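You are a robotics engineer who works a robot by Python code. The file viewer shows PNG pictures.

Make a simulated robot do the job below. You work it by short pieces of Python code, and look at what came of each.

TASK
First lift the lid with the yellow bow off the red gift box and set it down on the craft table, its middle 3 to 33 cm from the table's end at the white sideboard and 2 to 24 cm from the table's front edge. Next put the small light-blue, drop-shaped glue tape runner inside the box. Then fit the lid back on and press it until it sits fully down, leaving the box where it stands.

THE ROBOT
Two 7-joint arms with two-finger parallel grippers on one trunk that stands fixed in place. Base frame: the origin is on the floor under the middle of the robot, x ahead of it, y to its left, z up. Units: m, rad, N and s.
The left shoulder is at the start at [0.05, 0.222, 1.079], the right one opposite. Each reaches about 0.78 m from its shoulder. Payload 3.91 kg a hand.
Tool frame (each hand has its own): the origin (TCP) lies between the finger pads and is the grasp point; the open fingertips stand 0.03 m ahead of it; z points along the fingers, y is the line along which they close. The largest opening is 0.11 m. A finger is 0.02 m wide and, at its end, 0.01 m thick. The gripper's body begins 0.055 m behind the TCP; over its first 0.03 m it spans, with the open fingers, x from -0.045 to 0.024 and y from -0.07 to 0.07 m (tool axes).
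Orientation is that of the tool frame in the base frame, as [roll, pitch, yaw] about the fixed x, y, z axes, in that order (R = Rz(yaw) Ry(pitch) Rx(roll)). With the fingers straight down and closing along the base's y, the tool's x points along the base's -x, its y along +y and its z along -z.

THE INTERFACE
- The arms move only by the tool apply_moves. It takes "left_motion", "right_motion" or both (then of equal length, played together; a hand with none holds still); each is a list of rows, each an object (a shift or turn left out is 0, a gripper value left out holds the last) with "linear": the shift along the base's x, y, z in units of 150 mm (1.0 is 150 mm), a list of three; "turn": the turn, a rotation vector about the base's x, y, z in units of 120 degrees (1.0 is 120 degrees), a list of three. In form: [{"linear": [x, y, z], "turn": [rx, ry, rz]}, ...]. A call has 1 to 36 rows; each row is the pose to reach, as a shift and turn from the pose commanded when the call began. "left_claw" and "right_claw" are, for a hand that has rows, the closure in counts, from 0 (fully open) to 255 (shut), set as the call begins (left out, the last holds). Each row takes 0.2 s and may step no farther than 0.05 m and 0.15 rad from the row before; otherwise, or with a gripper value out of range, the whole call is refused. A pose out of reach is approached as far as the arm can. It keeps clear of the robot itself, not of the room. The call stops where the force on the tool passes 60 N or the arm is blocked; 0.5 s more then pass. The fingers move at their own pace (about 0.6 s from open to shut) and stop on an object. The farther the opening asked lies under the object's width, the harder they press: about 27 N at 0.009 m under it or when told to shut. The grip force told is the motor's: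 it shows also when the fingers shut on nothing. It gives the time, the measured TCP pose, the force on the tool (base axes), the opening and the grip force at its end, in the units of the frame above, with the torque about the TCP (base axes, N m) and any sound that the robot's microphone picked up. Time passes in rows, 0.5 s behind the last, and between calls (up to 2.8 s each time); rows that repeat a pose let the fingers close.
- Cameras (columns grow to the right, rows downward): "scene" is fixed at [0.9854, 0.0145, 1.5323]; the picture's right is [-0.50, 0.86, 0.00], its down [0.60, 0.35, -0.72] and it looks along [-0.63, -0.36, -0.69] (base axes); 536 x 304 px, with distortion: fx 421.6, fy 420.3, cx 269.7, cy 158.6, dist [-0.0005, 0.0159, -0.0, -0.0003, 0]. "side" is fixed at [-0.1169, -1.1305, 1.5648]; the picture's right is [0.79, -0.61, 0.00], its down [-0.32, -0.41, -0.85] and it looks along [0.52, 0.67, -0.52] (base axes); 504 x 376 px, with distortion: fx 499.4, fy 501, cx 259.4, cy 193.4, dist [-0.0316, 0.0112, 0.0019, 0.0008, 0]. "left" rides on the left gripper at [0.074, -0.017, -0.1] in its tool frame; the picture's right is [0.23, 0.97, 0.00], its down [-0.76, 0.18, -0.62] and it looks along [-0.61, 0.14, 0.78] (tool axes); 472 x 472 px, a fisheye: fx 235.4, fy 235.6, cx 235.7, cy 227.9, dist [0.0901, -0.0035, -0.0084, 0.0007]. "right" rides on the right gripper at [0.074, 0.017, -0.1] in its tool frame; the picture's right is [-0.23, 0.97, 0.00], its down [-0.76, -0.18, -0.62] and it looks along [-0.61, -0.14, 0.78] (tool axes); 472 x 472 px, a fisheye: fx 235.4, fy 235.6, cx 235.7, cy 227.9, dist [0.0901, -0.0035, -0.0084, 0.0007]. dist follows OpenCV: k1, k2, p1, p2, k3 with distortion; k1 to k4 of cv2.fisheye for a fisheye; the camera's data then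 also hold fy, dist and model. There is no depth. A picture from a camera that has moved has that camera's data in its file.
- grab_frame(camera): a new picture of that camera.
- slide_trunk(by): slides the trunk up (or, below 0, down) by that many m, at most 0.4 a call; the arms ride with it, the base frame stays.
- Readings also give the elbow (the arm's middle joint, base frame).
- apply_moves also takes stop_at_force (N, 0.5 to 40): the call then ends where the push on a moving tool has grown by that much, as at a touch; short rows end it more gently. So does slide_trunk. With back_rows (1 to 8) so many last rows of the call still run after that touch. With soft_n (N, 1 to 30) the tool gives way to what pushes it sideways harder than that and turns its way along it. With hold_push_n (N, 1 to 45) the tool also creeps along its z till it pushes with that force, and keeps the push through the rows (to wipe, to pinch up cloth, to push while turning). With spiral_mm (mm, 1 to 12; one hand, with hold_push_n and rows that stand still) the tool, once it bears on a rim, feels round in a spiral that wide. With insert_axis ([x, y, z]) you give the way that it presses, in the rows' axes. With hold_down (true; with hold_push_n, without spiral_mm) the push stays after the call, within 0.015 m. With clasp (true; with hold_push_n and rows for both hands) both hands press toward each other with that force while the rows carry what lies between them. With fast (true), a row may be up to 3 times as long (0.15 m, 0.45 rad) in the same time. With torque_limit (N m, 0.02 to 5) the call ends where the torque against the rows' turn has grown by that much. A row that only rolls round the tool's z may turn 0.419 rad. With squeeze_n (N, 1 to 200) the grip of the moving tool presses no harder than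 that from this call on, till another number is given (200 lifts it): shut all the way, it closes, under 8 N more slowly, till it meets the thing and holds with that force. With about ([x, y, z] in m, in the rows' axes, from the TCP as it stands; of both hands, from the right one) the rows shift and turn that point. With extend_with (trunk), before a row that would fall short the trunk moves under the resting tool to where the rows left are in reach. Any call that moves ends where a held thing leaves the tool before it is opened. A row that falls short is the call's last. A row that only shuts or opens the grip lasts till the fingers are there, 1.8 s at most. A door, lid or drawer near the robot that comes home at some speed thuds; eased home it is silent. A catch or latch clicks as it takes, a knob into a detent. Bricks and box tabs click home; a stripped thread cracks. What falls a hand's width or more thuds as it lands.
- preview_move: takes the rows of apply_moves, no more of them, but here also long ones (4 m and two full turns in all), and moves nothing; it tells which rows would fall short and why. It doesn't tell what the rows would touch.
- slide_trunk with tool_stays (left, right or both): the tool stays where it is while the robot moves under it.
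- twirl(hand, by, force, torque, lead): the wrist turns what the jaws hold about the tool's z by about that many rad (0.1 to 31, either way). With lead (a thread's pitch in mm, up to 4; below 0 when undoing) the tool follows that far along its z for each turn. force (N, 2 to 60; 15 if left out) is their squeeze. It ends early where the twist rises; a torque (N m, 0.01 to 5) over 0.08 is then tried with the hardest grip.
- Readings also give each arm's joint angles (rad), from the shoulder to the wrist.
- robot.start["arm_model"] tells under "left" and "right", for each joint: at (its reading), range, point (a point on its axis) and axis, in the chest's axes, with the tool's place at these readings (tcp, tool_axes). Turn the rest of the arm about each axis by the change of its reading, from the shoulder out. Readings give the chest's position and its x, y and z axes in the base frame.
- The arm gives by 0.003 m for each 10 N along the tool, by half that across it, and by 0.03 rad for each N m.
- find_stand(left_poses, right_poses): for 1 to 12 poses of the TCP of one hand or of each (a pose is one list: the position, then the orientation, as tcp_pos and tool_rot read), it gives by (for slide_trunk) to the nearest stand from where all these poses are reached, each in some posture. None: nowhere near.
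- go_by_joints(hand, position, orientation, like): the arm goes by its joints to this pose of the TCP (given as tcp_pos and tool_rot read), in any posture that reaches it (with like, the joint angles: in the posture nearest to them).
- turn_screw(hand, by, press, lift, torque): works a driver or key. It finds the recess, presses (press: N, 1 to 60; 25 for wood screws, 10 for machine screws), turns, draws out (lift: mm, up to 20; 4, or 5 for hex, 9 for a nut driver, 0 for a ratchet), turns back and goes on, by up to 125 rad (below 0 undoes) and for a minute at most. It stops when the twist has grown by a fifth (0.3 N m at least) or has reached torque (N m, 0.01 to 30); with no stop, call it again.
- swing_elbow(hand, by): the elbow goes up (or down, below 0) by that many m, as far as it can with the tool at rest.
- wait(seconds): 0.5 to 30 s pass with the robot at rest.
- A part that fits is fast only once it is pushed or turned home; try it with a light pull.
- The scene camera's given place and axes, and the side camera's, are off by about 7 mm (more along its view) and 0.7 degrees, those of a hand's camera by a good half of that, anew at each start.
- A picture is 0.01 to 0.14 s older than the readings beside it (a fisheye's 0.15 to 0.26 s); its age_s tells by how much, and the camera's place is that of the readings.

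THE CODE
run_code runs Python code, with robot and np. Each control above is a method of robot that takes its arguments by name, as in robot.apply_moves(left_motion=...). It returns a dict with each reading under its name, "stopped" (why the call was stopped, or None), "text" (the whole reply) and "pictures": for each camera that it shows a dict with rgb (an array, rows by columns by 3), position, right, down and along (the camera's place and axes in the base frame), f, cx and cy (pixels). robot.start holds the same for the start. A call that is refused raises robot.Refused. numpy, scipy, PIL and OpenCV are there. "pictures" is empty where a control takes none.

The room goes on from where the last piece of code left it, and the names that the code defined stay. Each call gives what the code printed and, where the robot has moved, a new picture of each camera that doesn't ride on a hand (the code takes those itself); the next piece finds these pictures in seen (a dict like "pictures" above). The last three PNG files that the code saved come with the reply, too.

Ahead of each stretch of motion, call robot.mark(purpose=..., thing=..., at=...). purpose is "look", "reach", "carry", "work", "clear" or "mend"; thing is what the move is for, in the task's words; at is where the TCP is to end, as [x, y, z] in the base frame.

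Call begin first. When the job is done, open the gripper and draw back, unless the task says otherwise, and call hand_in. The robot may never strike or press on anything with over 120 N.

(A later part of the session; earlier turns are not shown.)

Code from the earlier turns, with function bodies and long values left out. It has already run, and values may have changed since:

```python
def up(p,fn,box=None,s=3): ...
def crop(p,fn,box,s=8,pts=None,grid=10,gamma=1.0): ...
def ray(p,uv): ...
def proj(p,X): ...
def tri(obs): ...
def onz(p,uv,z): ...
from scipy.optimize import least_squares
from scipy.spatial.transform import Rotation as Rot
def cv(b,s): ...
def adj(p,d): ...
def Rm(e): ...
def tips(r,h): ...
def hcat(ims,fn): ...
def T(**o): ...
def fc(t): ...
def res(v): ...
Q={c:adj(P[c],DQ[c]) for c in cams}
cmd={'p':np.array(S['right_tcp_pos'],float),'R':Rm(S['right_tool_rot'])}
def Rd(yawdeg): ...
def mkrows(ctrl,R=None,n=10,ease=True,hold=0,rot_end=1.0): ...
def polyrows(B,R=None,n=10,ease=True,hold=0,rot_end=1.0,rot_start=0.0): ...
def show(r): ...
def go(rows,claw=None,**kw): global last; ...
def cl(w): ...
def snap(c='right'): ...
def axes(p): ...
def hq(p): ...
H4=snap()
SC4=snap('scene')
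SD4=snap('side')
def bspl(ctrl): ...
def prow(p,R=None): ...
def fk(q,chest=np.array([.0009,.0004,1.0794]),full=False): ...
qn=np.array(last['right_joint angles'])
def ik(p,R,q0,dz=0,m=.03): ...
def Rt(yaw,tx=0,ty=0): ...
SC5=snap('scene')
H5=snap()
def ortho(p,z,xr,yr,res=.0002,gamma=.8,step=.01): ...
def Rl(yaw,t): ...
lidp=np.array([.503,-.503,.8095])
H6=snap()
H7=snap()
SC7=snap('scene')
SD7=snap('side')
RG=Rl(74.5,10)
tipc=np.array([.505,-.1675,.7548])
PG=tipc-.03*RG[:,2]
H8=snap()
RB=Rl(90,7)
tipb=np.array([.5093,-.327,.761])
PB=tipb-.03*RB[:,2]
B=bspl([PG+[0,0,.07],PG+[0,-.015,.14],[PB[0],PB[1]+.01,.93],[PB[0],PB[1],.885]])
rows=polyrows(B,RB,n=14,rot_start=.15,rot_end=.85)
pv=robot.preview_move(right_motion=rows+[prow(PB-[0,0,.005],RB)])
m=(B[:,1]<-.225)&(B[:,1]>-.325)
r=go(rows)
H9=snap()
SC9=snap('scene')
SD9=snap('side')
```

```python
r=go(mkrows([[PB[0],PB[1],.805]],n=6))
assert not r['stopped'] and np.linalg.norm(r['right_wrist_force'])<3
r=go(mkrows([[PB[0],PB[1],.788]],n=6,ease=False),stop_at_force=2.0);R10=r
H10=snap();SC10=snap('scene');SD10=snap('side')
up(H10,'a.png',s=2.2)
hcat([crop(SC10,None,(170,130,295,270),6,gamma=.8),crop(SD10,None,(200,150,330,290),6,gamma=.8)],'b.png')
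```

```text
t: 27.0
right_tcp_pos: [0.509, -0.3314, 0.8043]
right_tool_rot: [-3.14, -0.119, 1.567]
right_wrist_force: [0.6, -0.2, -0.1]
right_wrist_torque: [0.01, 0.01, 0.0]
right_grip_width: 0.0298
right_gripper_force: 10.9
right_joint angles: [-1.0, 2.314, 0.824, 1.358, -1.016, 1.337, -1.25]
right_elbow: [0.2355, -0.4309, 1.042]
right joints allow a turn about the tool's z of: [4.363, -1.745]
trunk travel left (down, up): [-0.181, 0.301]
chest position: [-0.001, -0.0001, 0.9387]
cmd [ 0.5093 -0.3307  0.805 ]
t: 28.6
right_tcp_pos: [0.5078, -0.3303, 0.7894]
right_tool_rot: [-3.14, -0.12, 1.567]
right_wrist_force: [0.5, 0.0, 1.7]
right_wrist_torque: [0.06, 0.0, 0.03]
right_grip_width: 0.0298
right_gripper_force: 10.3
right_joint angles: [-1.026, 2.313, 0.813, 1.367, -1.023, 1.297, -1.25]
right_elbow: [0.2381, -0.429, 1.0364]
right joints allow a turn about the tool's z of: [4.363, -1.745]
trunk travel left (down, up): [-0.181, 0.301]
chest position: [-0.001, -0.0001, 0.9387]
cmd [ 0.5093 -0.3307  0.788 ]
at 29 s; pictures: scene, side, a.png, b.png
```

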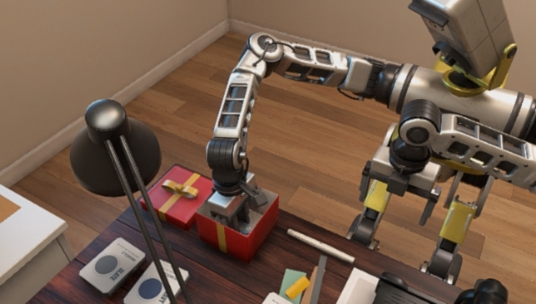

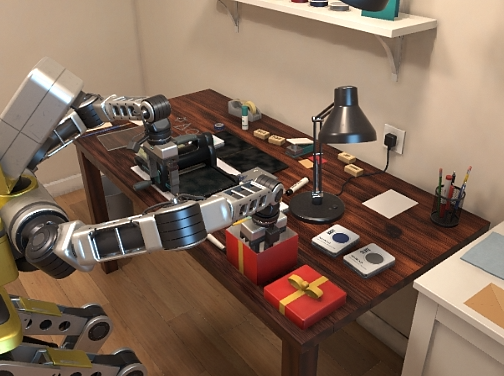

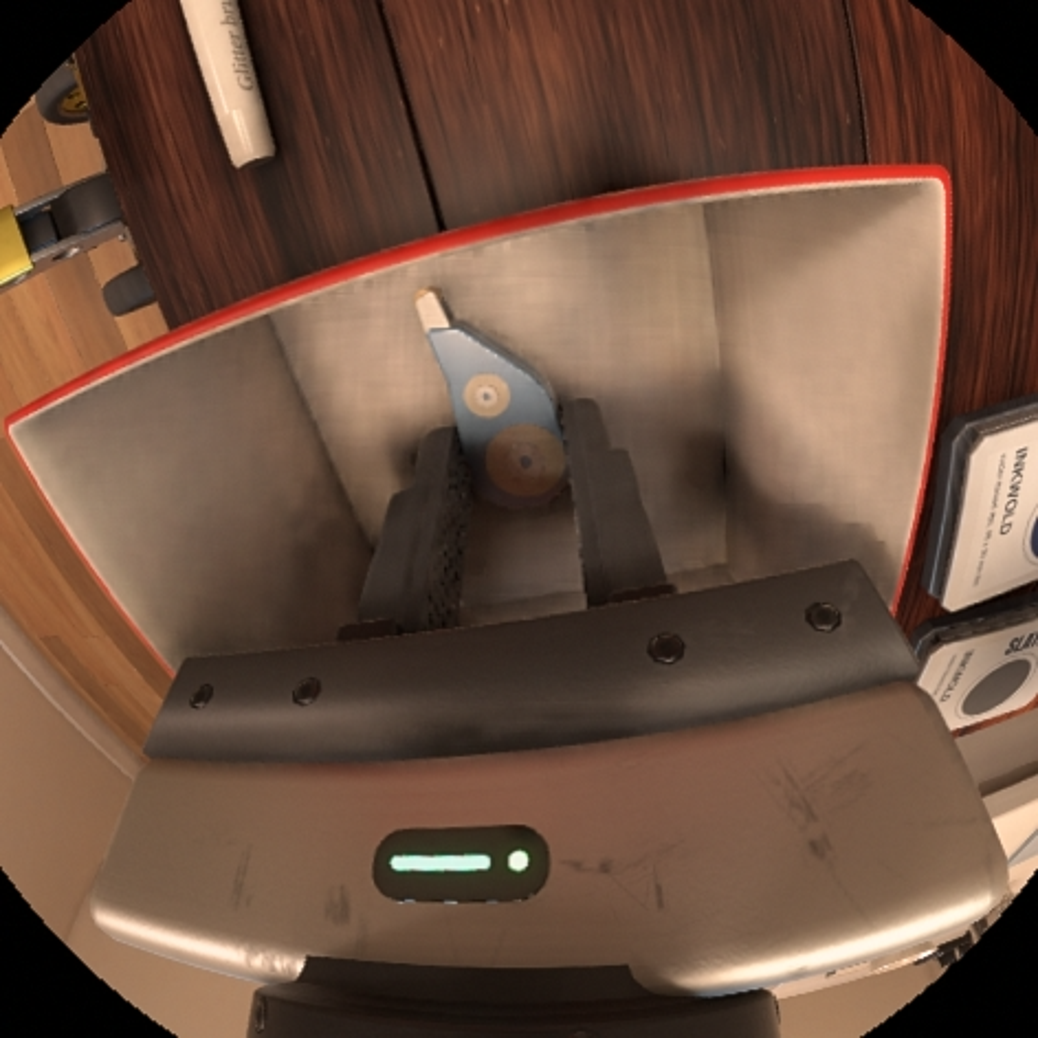

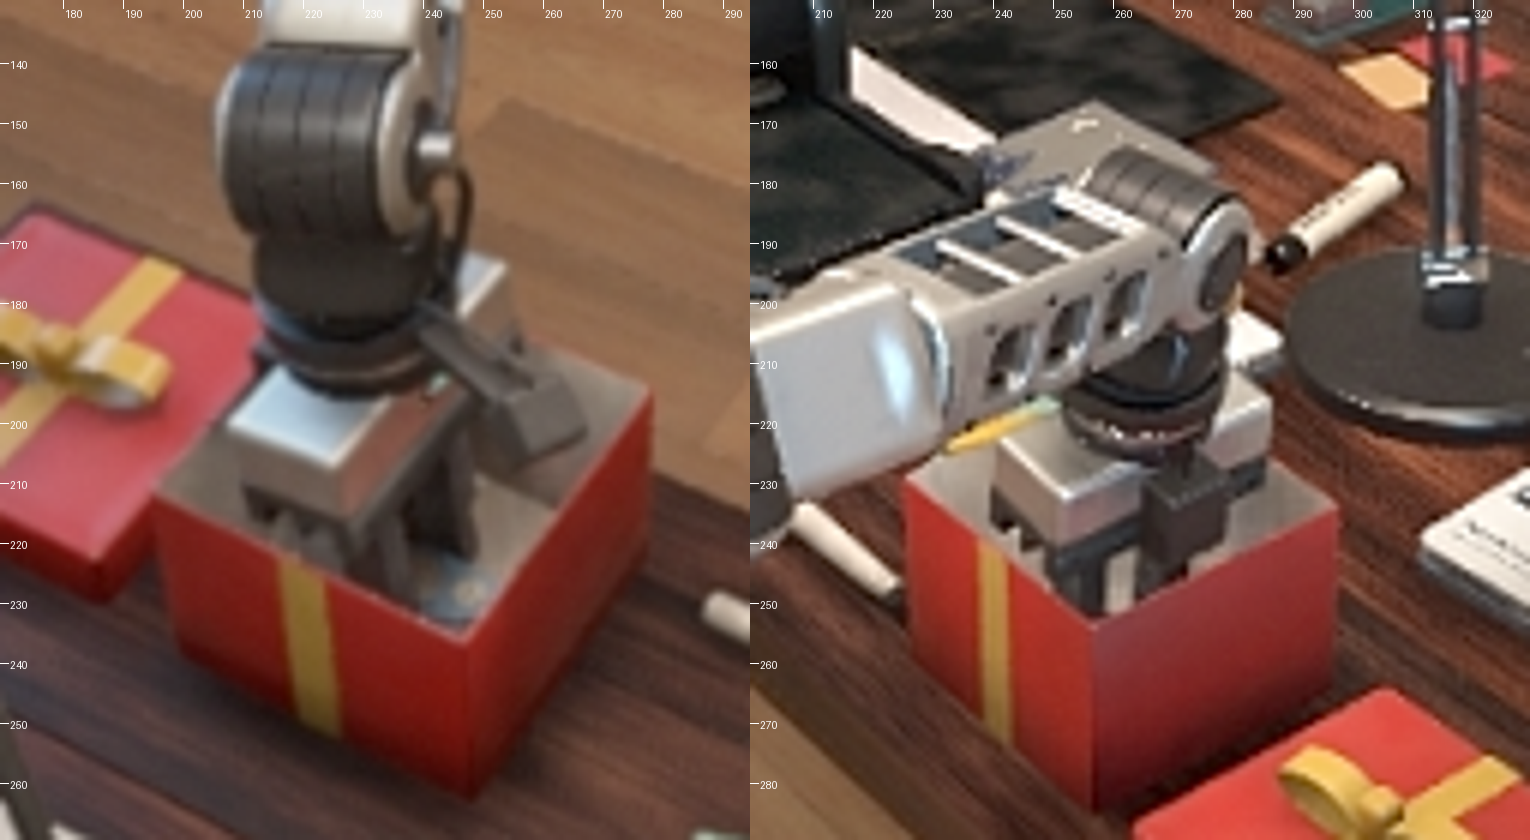

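```python
robot.mark(purpose='clear',thing='glue tape runner',at=[PB[0],PB[1],.9])
r=go(mkrows([cmd['p']],n=1),claw=cl(.044));H11=snap()
assert r['right_grip_width']>.04
B=bspl([[PB[0],PB[1],.85],[PB[0],PB[1],.925],[.503,-.503,.925],[.503,-.503,.85],lidp]);print(B[::30])
m=(B[:,1]<-.37)&(B[:,1]>-.425);assert B[m][:,2].min()>.9
rows=polyrows(B,Rd(97.3),n=18,rot_start=.22,rot_end=.75)
pv=robot.preview_move(right_motion=rows);print(pv['text']);assert 'every row' in pv['text']
robot.mark(purpose='reach',thing='lid with the yellow bow',at=lidp.tolist())
r=go(rows);R12=r;H12=snap();SC12=snap('scene');SD12=snap('side')
up(H11,'a.png',s=1.6)
hcat([crop(H6,None,(80,50,380,290),2.7),crop(H12,None,(80,50,380,290),2.7)],'b.png')
hcat([crop(SC12,None,(130,130,295,270),5,gamma=.8),crop(SD12,None,(200,190,360,340),5,gamma=.8)],'c.png')
```

```text
t: 29.2
right_tcp_pos: [0.5098, -0.3304, 0.7882]
right_tool_rot: [-3.14, -0.12, 1.567]
right_wrist_force: [0.5, -0.4, 0.2]
right_mean force: [0.28, -0.04, 0.45]
right_wrist_torque: [0.02, 0.01, 0.0]
right_grip_width: 0.0436
right_gripper_force: 0.0
right_joint angles: [-1.028, 2.311, 0.812, 1.368, -1.023, 1.295, -1.25]
right_elbow: [0.2381, -0.429, 1.0364]
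right joints allow a turn about the tool's z of: [4.363, -1.745]
trunk travel left (down, up): [-0.181, 0.301]
chest position: [-0.0009, -0.0001, 0.9386]
cmd [ 0.5093 -0.3307  0.788 ]
[[ 0.5093 -0.3307  0.788 ]
 [ 0.5093 -0.3307  0.8164]
 [ 0.5093 -0.3307  0.842 ]
 [ 0.5093 -0.3307  0.8647]
 [ 0.5093 -0.3307  0.8846]
 [ 0.5092 -0.3342  0.9011]
 [ 0.5087 -0.3476  0.9134]
 [ 0.5078 -0.3709  0.9212]
 [ 0.5066 -0.4042  0.9248]
 [ 0.5052 -0.4428  0.924 ]
 [ 0.5041 -0.4725  0.9189]
 [ 0.5034 -0.4922  0.9094]
 [ 0.503  -0.5019  0.8956]
 [ 0.503  -0.503   0.878 ]
 [ 0.503  -0.503   0.8596]
 [ 0.503  -0.503   0.8409]
 [ 0.503  -0.503   0.8218]]
every row is in reach
t: 33.3
right_tcp_pos: [0.5022, -0.5031, 0.8108]
right_tool_rot: [-3.141, 0.002, 1.694]
right_wrist_force: [0.1, 0.3, -0.6]
right_wrist_torque: [0.03, -0.04, 0.01]
right_grip_width: 0.0436
right_gripper_force: 0.1
right_joint angles: [-1.012, 2.224, 0.703, 0.976, -1.068, 1.44, -1.815]
right_elbow: [0.2201, -0.45, 1.0283]
right joints allow a turn about the tool's z of: [5.061, -1.222]
trunk travel left (down, up): [-0.181, 0.301]
chest position: [0.0003, -0.0003, 0.9396]
cmd [ 0.503  -0.503   0.8095]
at 33 s; pictures: scene, side, a.png, b.png, c.png
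```

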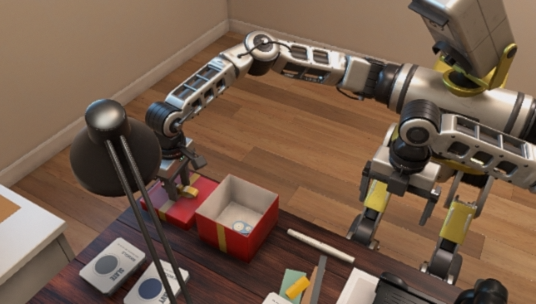

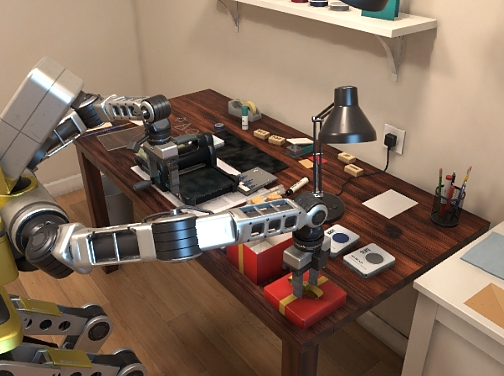

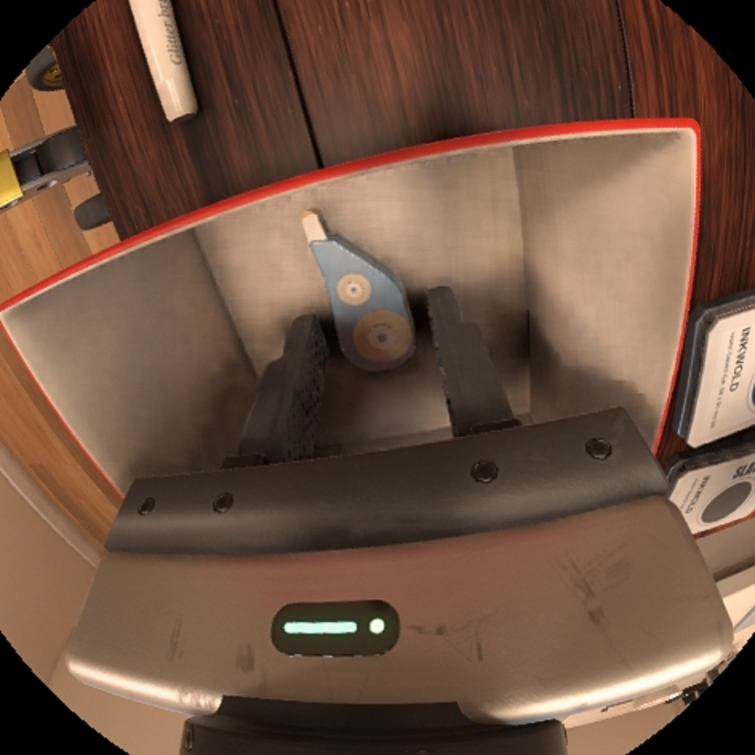

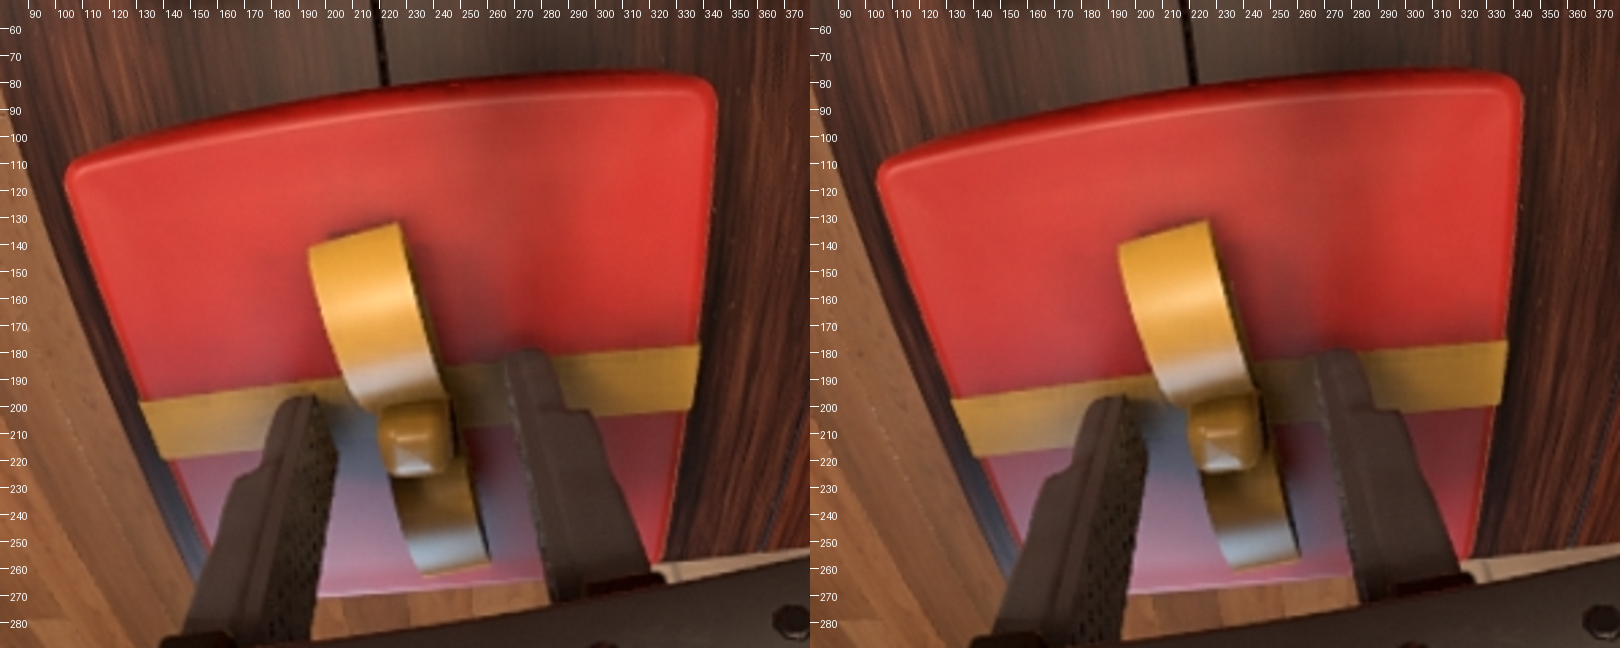

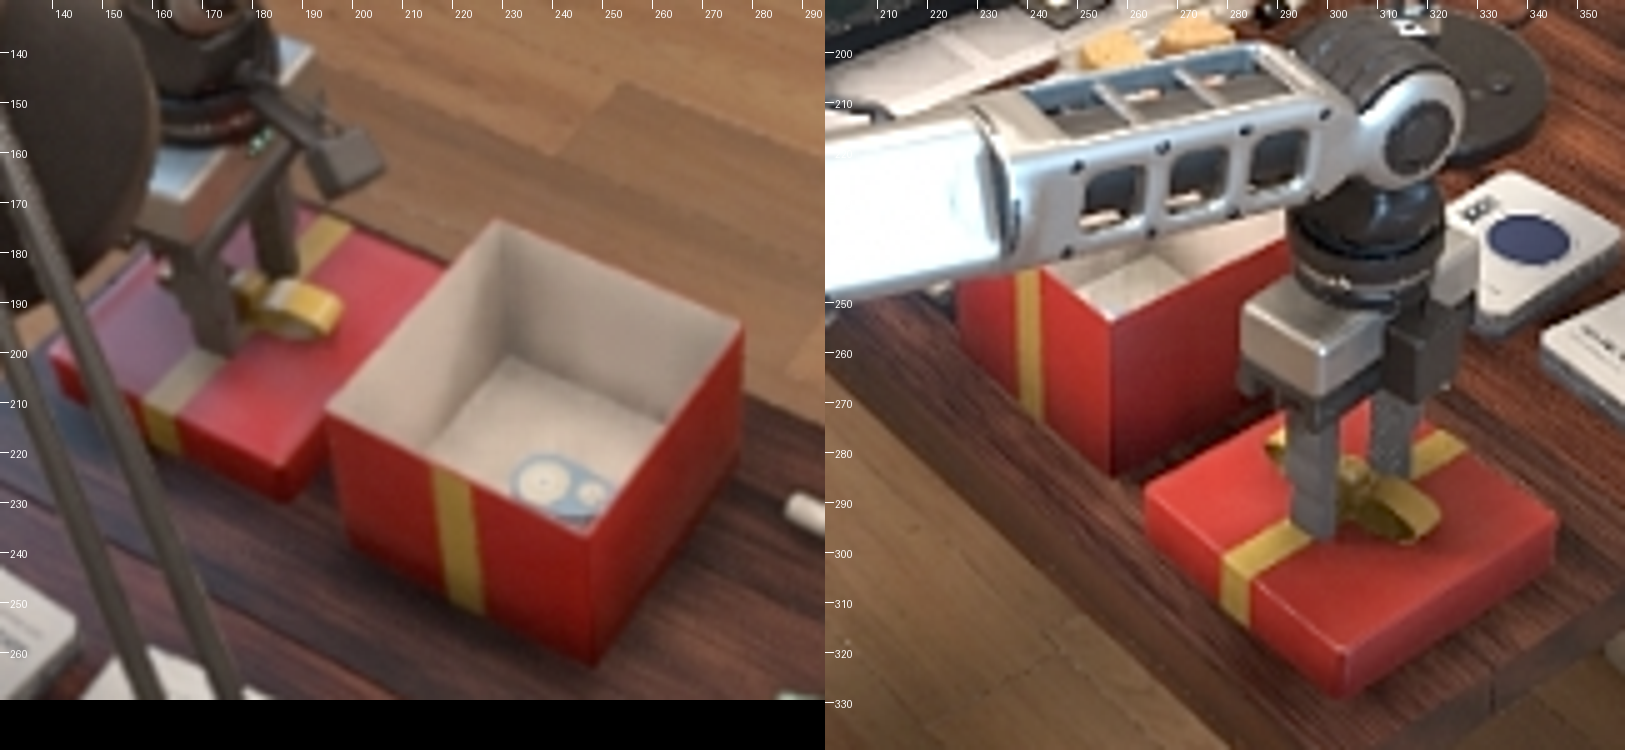

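```python
r=go(mkrows([cmd['p']],n=1),claw=255,squeeze_n=22);H13=snap()
assert .015<r['right_grip_width']<.019
tgt=np.array([.5087,-.3315,.92])
B=bspl([[.503,-.503,.88],[.503,-.503,.945],[tgt[0],tgt[1]-.02,.945],tgt])
m=(B[:,1]>-.478)&(B[:,1]<-.34);print(B[m][:,2].min());assert B[m][:,2].min()>.922
rows=polyrows(B,Rd(97.5),n=14,rot_start=.2)
robot.mark(purpose='carry',thing='lid with the yellow bow',at=[tgt[0],tgt[1],.882])
r=go(rows);R14=r;H14=snap();SC14=snap('scene');SD14=snap('side');L14=snap('left')
hcat([crop(SC4,None,(185,140,295,270),7,gamma=.7),crop(SC14,None,(185,140,295,270),7,gamma=.7)],'a.png')
hcat([crop(SD4,None,(210,170,310,290),7,gamma=.7),crop(SD14,None,(210,170,310,290),7,gamma=.7)],'b.png')
hcat([crop(H4,None,(80,50,380,290),2.7),crop(H14,None,(80,50,380,290),2.7)],'c.png')
```

```text
t: 34.2
right_tcp_pos: [0.5022, -0.5032, 0.8107]
right_tool_rot: [-3.141, 0.002, 1.692]
right_wrist_force: [0.4, -0.1, 0.5]
right_mean force: [-0.17, 0.1, -0.03]
right_wrist_torque: [0.01, 0.0, -0.05]
right_grip_width: 0.0167
right_gripper_force: 15.1
right_joint angles: [-1.012, 2.224, 0.703, 0.976, -1.068, 1.44, -1.815]
right_elbow: [0.2201, -0.45, 1.0283]
right joints allow a turn about the tool's z of: [5.061, -1.222]
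trunk travel left (down, up): [-0.181, 0.301]
chest position: [0.0003, -0.0003, 0.9396]
cmd [ 0.503  -0.503   0.8095]
0.927957498162658
t: 36.0
right_tcp_pos: [0.5029, -0.4761, 0.9411]
right_tool_rot: [3.141, 0.002, 1.694]
right_wrist_force: [-0.1, 0.5, 0.0]
right_wrist_torque: [0.0, -0.02, -0.01]
right_grip_width: 0.0
right_gripper_force: 17.2
right_joint angles: [-0.826, 2.365, 0.705, 0.831, -1.011, 1.709, -1.827]
right_elbow: [0.221, -0.4235, 1.0772]
right joints allow a turn about the tool's z of: [4.887, -1.222]
trunk travel left (down, up): [-0.182, 0.301]
chest position: [0.0003, -0.0004, 0.9396]
stopped in row 7 (right hand): the held thing left the tool; the commanded pose is now the measured one
cmd [ 0.5029 -0.4761  0.9411]
at 36 s; pictures: scene, side, a.png, b.png, c.png
```

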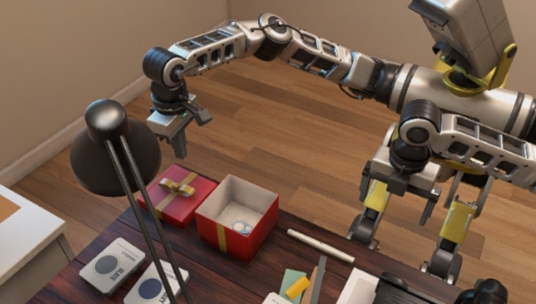

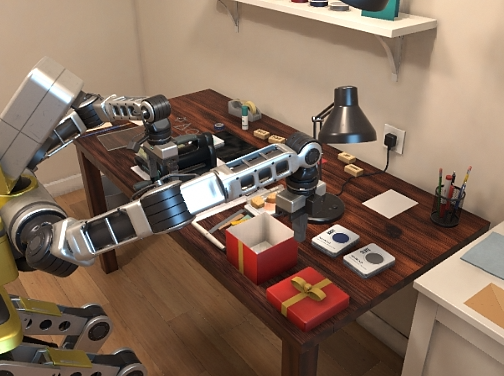

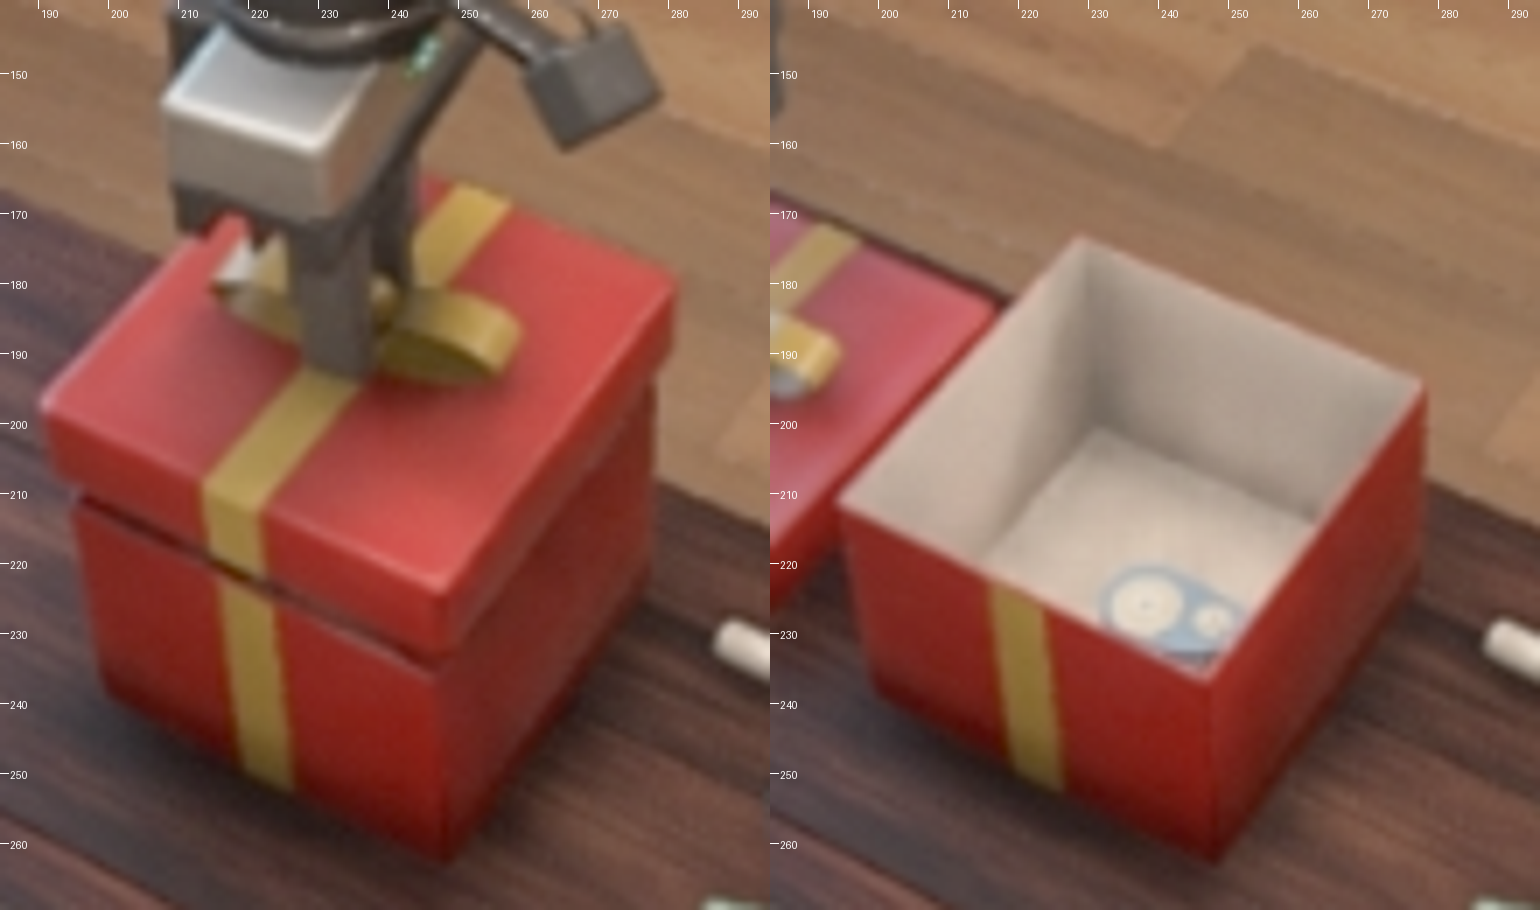

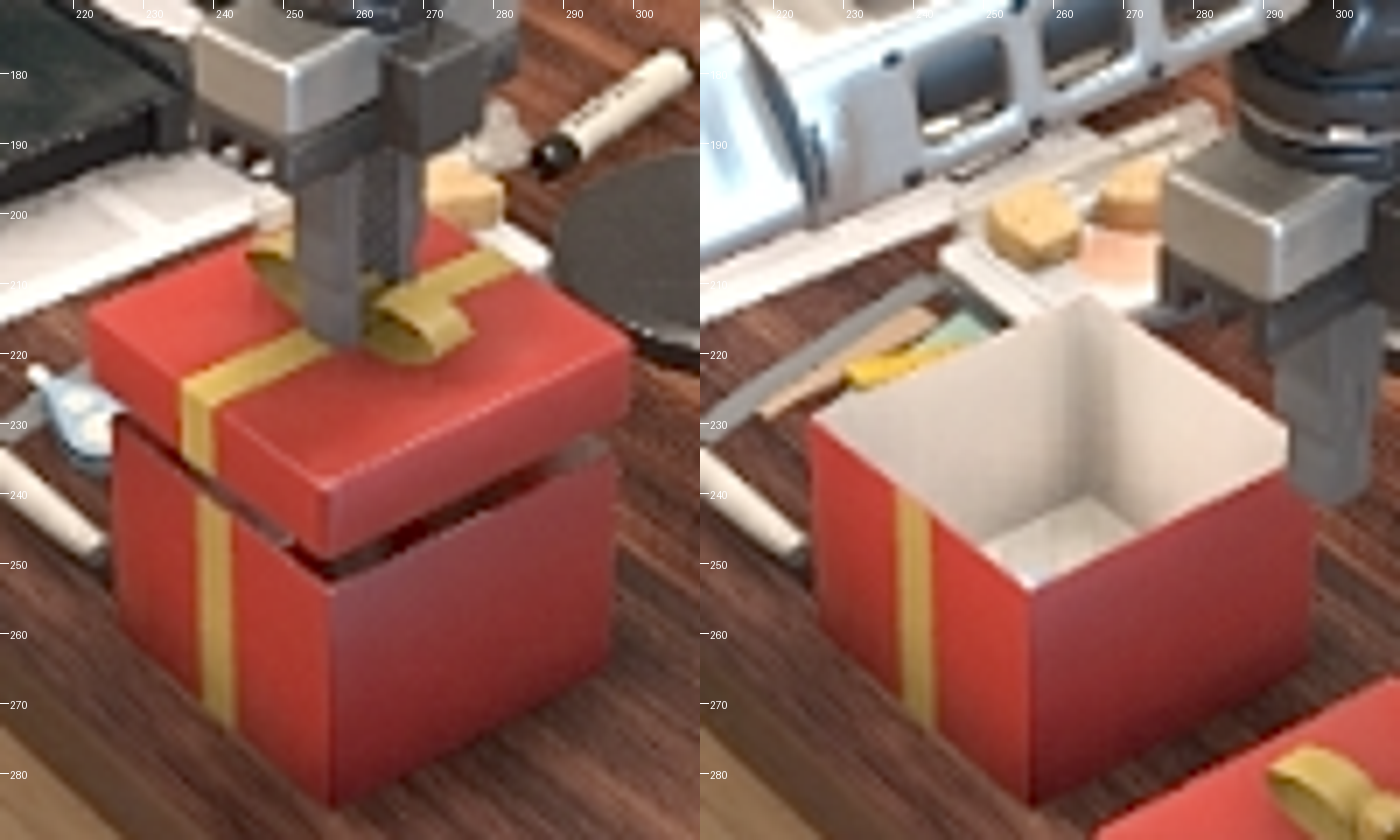

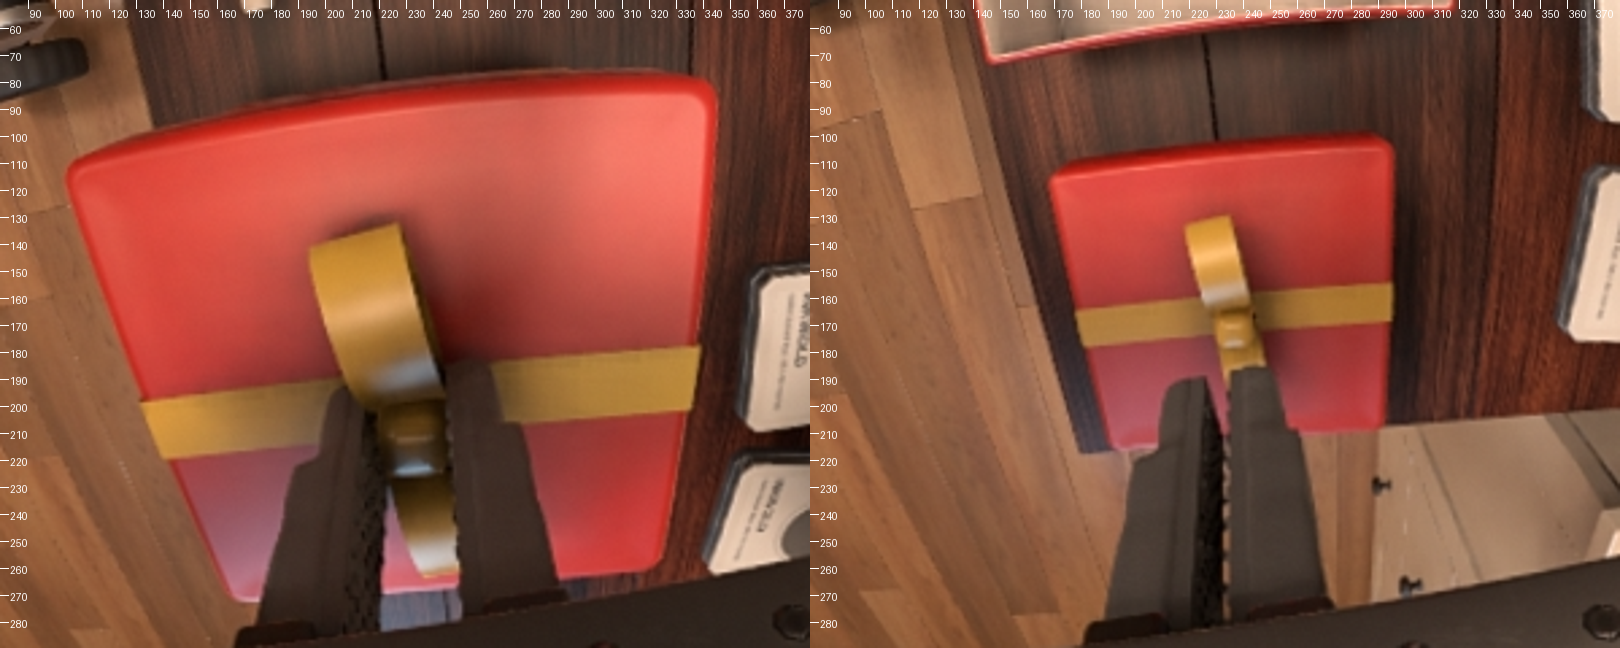

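```python
hcat([crop(H5,None,(170,120,290,280),6,gamma=.7),crop(H13,None,(170,120,290,280),6,gamma=.7)],'a.png')
hcat([crop(SD14,None,(280,268,335,308),15,gamma=.8),crop(SC14,None,(152,168,202,208),15,gamma=.8)],'b.png')
hcat([ortho(hq(H14),.7775,(.42,.59),(-.60,-.42),.0002),ortho(hq(H6),.7775,(.42,.59),(-.60,-.42),.0002)],'c.png')
print(R14.keys())
```

```text
dict_keys(['stopped', 'text', 't', 'left_tcp_pos', 'left_tool_rot', 'left_wrist_force', 'left_wrist_torque', 'left_grip_width', 'left_gripper_force', 'left_joint angles', 'left_elbow', 'right_tcp_pos', 'right_tool_rot', 'right_wrist_force', 'right_wrist_torque', 'right_grip_width', 'right_gripper_force', 'right_joint angles', 'right_elbow', "right joints allow a turn about the tool's z of", 'trunk travel left (down, up)', 'chest position', 'chest axes', 'stopped in row 7 (right hand)', 'pictures'])
at 36 s; pictures: a.png, b.png, c.png
```

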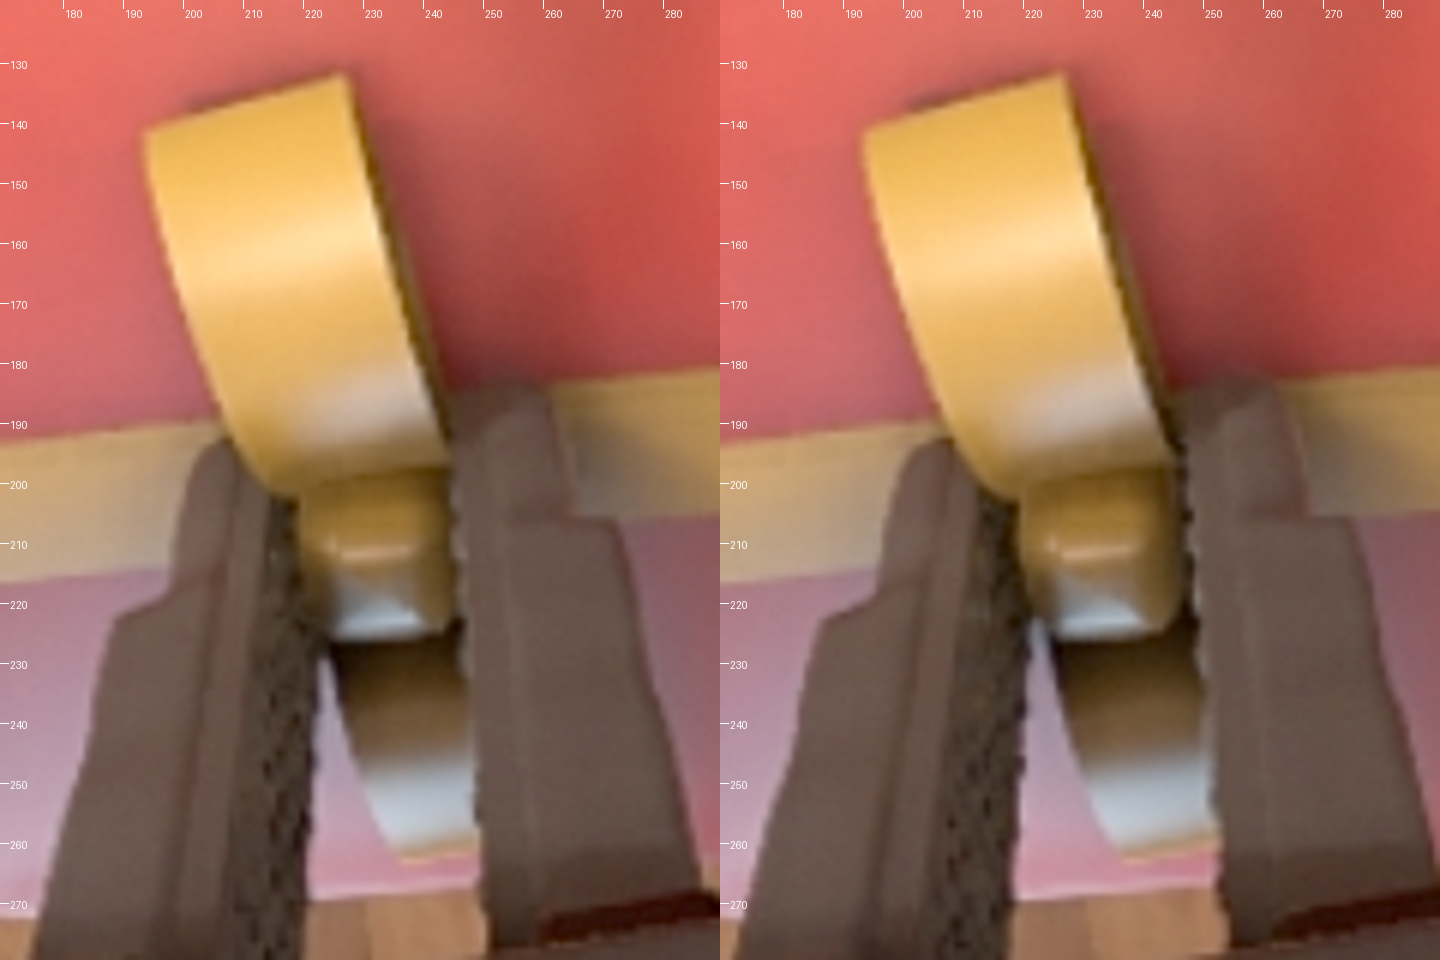

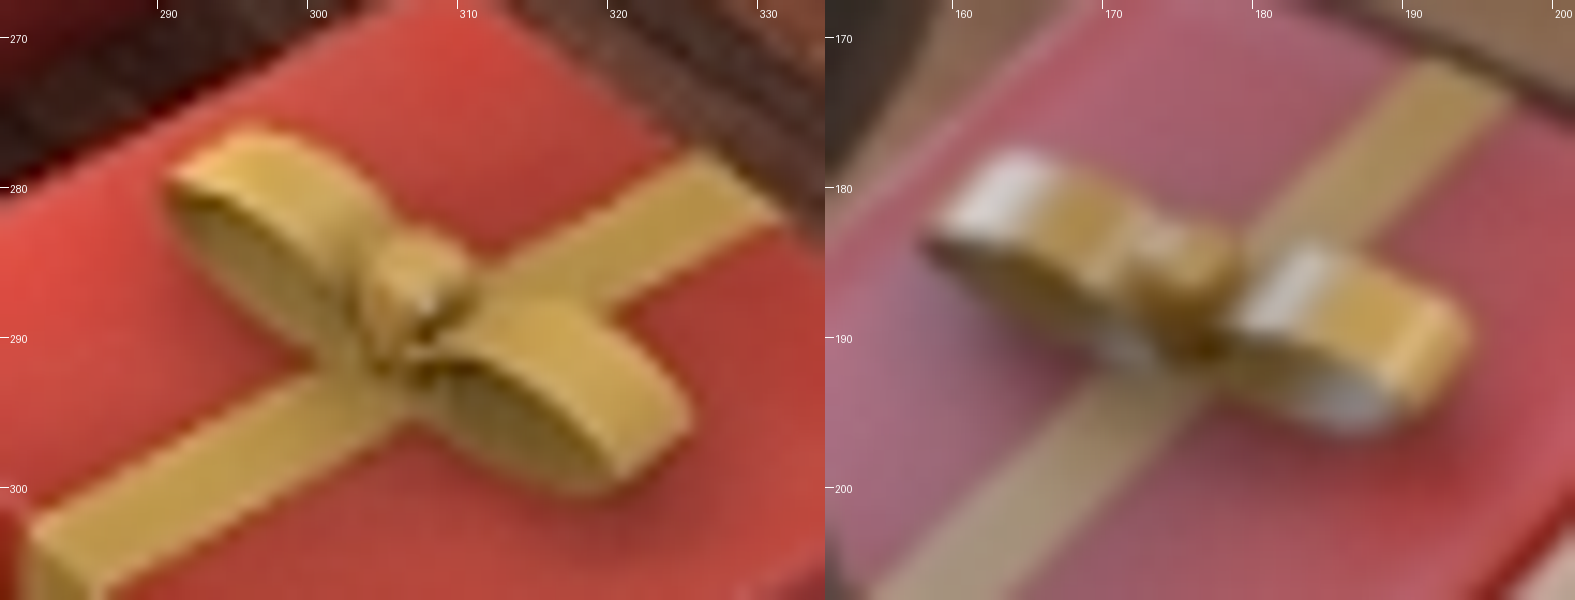

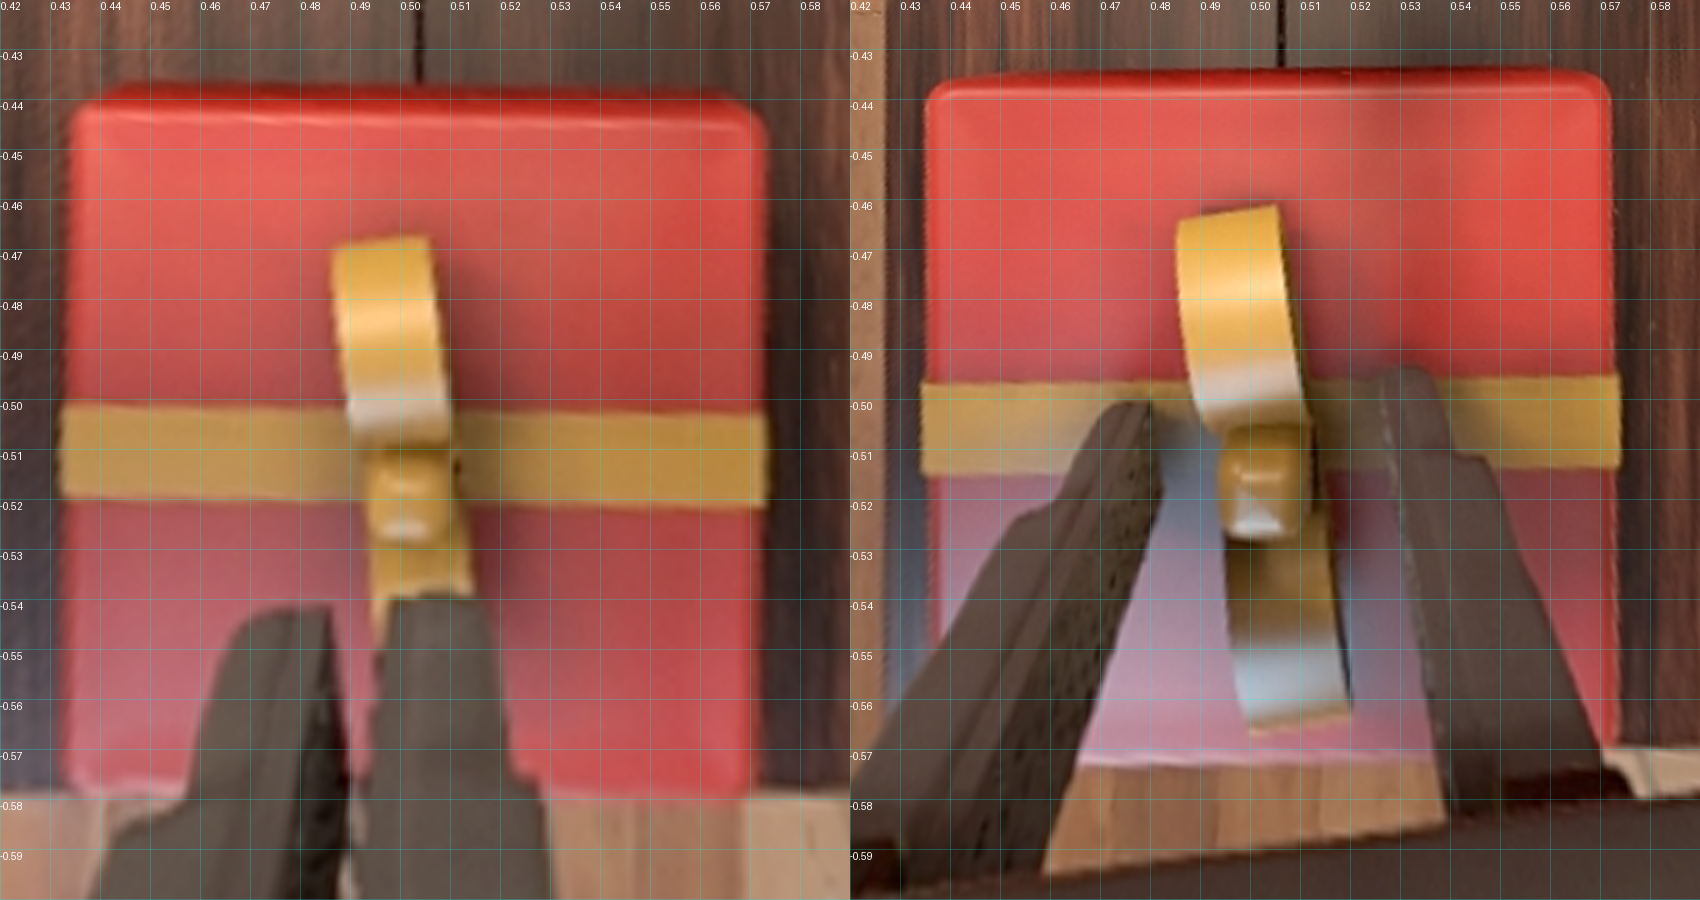

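```python
from scipy.ndimage import map_coordinates,gaussian_filter
def feat(p):
    a=p['rgb'].astype(float)+8
    return gaussian_filter((a[...,0]-a[...,1])/a.sum(2),.7),gaussian_filter(np.log(a[...,0]),.7)
def samp(F,uv): return np.array([map_coordinates(f,[uv[:,1],uv[:,0]],order=1) for f in F])
def lidpts(h=.068,n=45,m=.004):
    g=np.linspace(-h-m,h+m,n);X,Y=np.meshgrid(g,g);top=np.c_[X.ravel(),Y.ravel(),np.zeros(X.size)]
    return top
def fitshift(pairs,c,L,x0=(0,0,0)):
    D=[(cam,samp(feat(a),proj(cam,L+c)),feat(b)) for cam,a,b in pairs]
    def f(v):
        X=L@Rot.from_euler('z',v[2]).as_matrix().T+c+[v[0],v[1],0];o=[]
        for cam,ref,Fb in D:
            d=samp(Fb,proj(cam,X))-ref;d-=np.median(d,1)[:,None];o.append((d*np.array([[3],[1]])).ravel())
        return np.concatenate(o)
    return least_squares(f,x0,loss='cauchy',f_scale=.1,x_scale=[.001,.001,.01],diff_step=None).x
c=np.array([.5035,-.502,.7775])
SD14=snap('side');SC14=snap('scene')
for prs in ([(Q['side'],SD7,SD14)],[(Q['scene'],SC7,SC14)],[(Q['side'],SD7,SD14),(Q['scene'],SC7,SC14)]):
    v=fitshift(prs,c,lidpts(n=80),(0,-.006,-.02));print(v[:2],np.degrees(v[2]))
vl=v
print('box',fitshift([(Q['scene'],SC5,SC14)],np.array([.5095,-.331,.846]),lidpts(.064,80)))
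```

```text
[-0.     -0.0094] -1.3999112668214218
[ 0.0002 -0.0098] -1.3218669855775926
[ 0.0001 -0.0095] -1.3607440956433292
box [-0.0002 -0.0001  0.0018]
at 36 s; pictures: none, as the robot has not moved
```

```python
lid2=np.array([.503,-.5117,.8088])
robot.mark(purpose='mend',thing='lid with the yellow bow',at=lid2.tolist())
B=bspl([[lid2[0],lid2[1],.90],[lid2[0],lid2[1],.85],lid2])
r=go(polyrows(B,Rd(95.95),n=10,rot_end=.6),claw=cl(.036))
assert not r['stopped'] and np.linalg.norm(r['right_wrist_force'])<4
r=go(mkrows([cmd['p']],n=1,hold=1),claw=cl(.016))
r=go(mkrows([cmd['p']],n=1,hold=1),claw=255,squeeze_n=24);R15=r
H15=snap()
hcat([crop(H5,None,(170,120,290,280),6,gamma=.7),crop(H15,None,(170,120,290,280),6,gamma=.7)],'a.png')
```

```text
t: 38.4
right_tcp_pos: [0.503, -0.5127, 0.8102]
right_tool_rot: [3.139, 0.001, 1.677]
right_wrist_force: [-1.4, -0.8, 4.7]
right_wrist_torque: [-0.01, 0.09, 0.0]
right_grip_width: 0.036
right_gripper_force: 0.1
right_joint angles: [-1.005, 2.239, 0.642, 0.937, -1.018, 1.422, -1.841]
right_elbow: [0.2259, -0.4482, 1.0318]
right joints allow a turn about the tool's z of: [5.061, -1.222]
trunk travel left (down, up): [-0.182, 0.301]
chest position: [0.0001, -0.0001, 0.9397]
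cmd [ 0.503  -0.5117  0.8088]
Traceback (most recent call last):
  File "code26", line 6, in <module>
    assert not r['stopped'] and np.linalg.norm(r['right_wrist_force'])<4
           ^^^^^^^^^^^^^^^^^^^^^^^^^^^^^^^^^^^^^^^^^^^^^^^^^^^^^^^^^^^^^
AssertionError
at 38 s; pictures: scene, side
```

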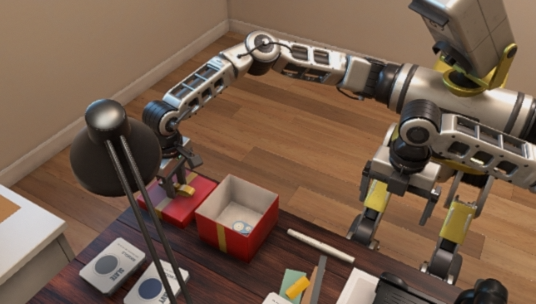

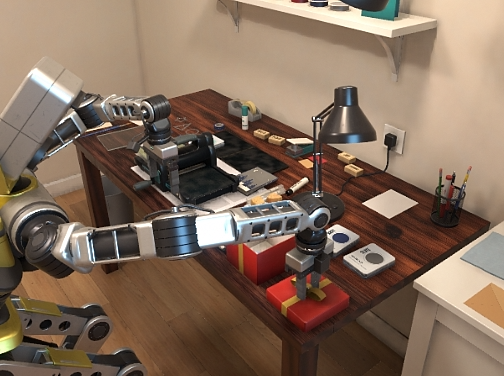

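```python
H15a=snap()
r=go(mkrows([cmd['p']+[0,0,.002]],n=1,hold=1),claw=cl(.016))
r=go(mkrows([cmd['p']],n=1,hold=1),claw=255,squeeze_n=24);R15=r
H15=snap()
hcat([crop(H5,None,(170,120,290,280),4.5,gamma=.7),crop(H15a,None,(170,120,290,280),4.5,gamma=.7),crop(H15,None,(170,120,290,280),4.5,gamma=.7)],'a.png')
```

```text
t: 39.1
right_tcp_pos: [0.503, -0.5126, 0.8103]
right_tool_rot: [3.14, 0.001, 1.677]
right_wrist_force: [0.3, 1.1, 1.8]
right_wrist_torque: [-0.03, -0.02, -0.01]
right_grip_width: 0.0177
right_gripper_force: 3.6
right_joint angles: [-1.004, 2.241, 0.641, 0.939, -1.018, 1.424, -1.841]
right_elbow: [0.2212, -0.4508, 1.0327]
right joints allow a turn about the tool's z of: [5.061, -1.222]
trunk travel left (down, up): [-0.182, 0.301]
chest position: [0.0003, -0.0003, 0.9396]
cmd [ 0.503  -0.5117  0.8108]
t: 39.9
right_tcp_pos: [0.5027, -0.5113, 0.8096]
right_tool_rot: [-3.139, -0.001, 1.675]
right_wrist_force: [0.4, -0.6, 0.6]
right_mean force: [0.18, 0.03, 0.23]
right_wrist_torque: [0.02, 0.0, -0.03]
right_grip_width: 0.0164
right_gripper_force: 23.6
right_joint angles: [-1.005, 2.244, 0.642, 0.935, -1.016, 1.426, -1.841]
right_elbow: [0.2238, -0.4475, 1.0305]
right joints allow a turn about the tool's z of: [5.061, -1.222]
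trunk travel left (down, up): [-0.182, 0.301]
chest position: [0.0003, -0.0003, 0.9396]
cmd [ 0.503  -0.5117  0.8108]
at 40 s; pictures: scene, side, a.png
```

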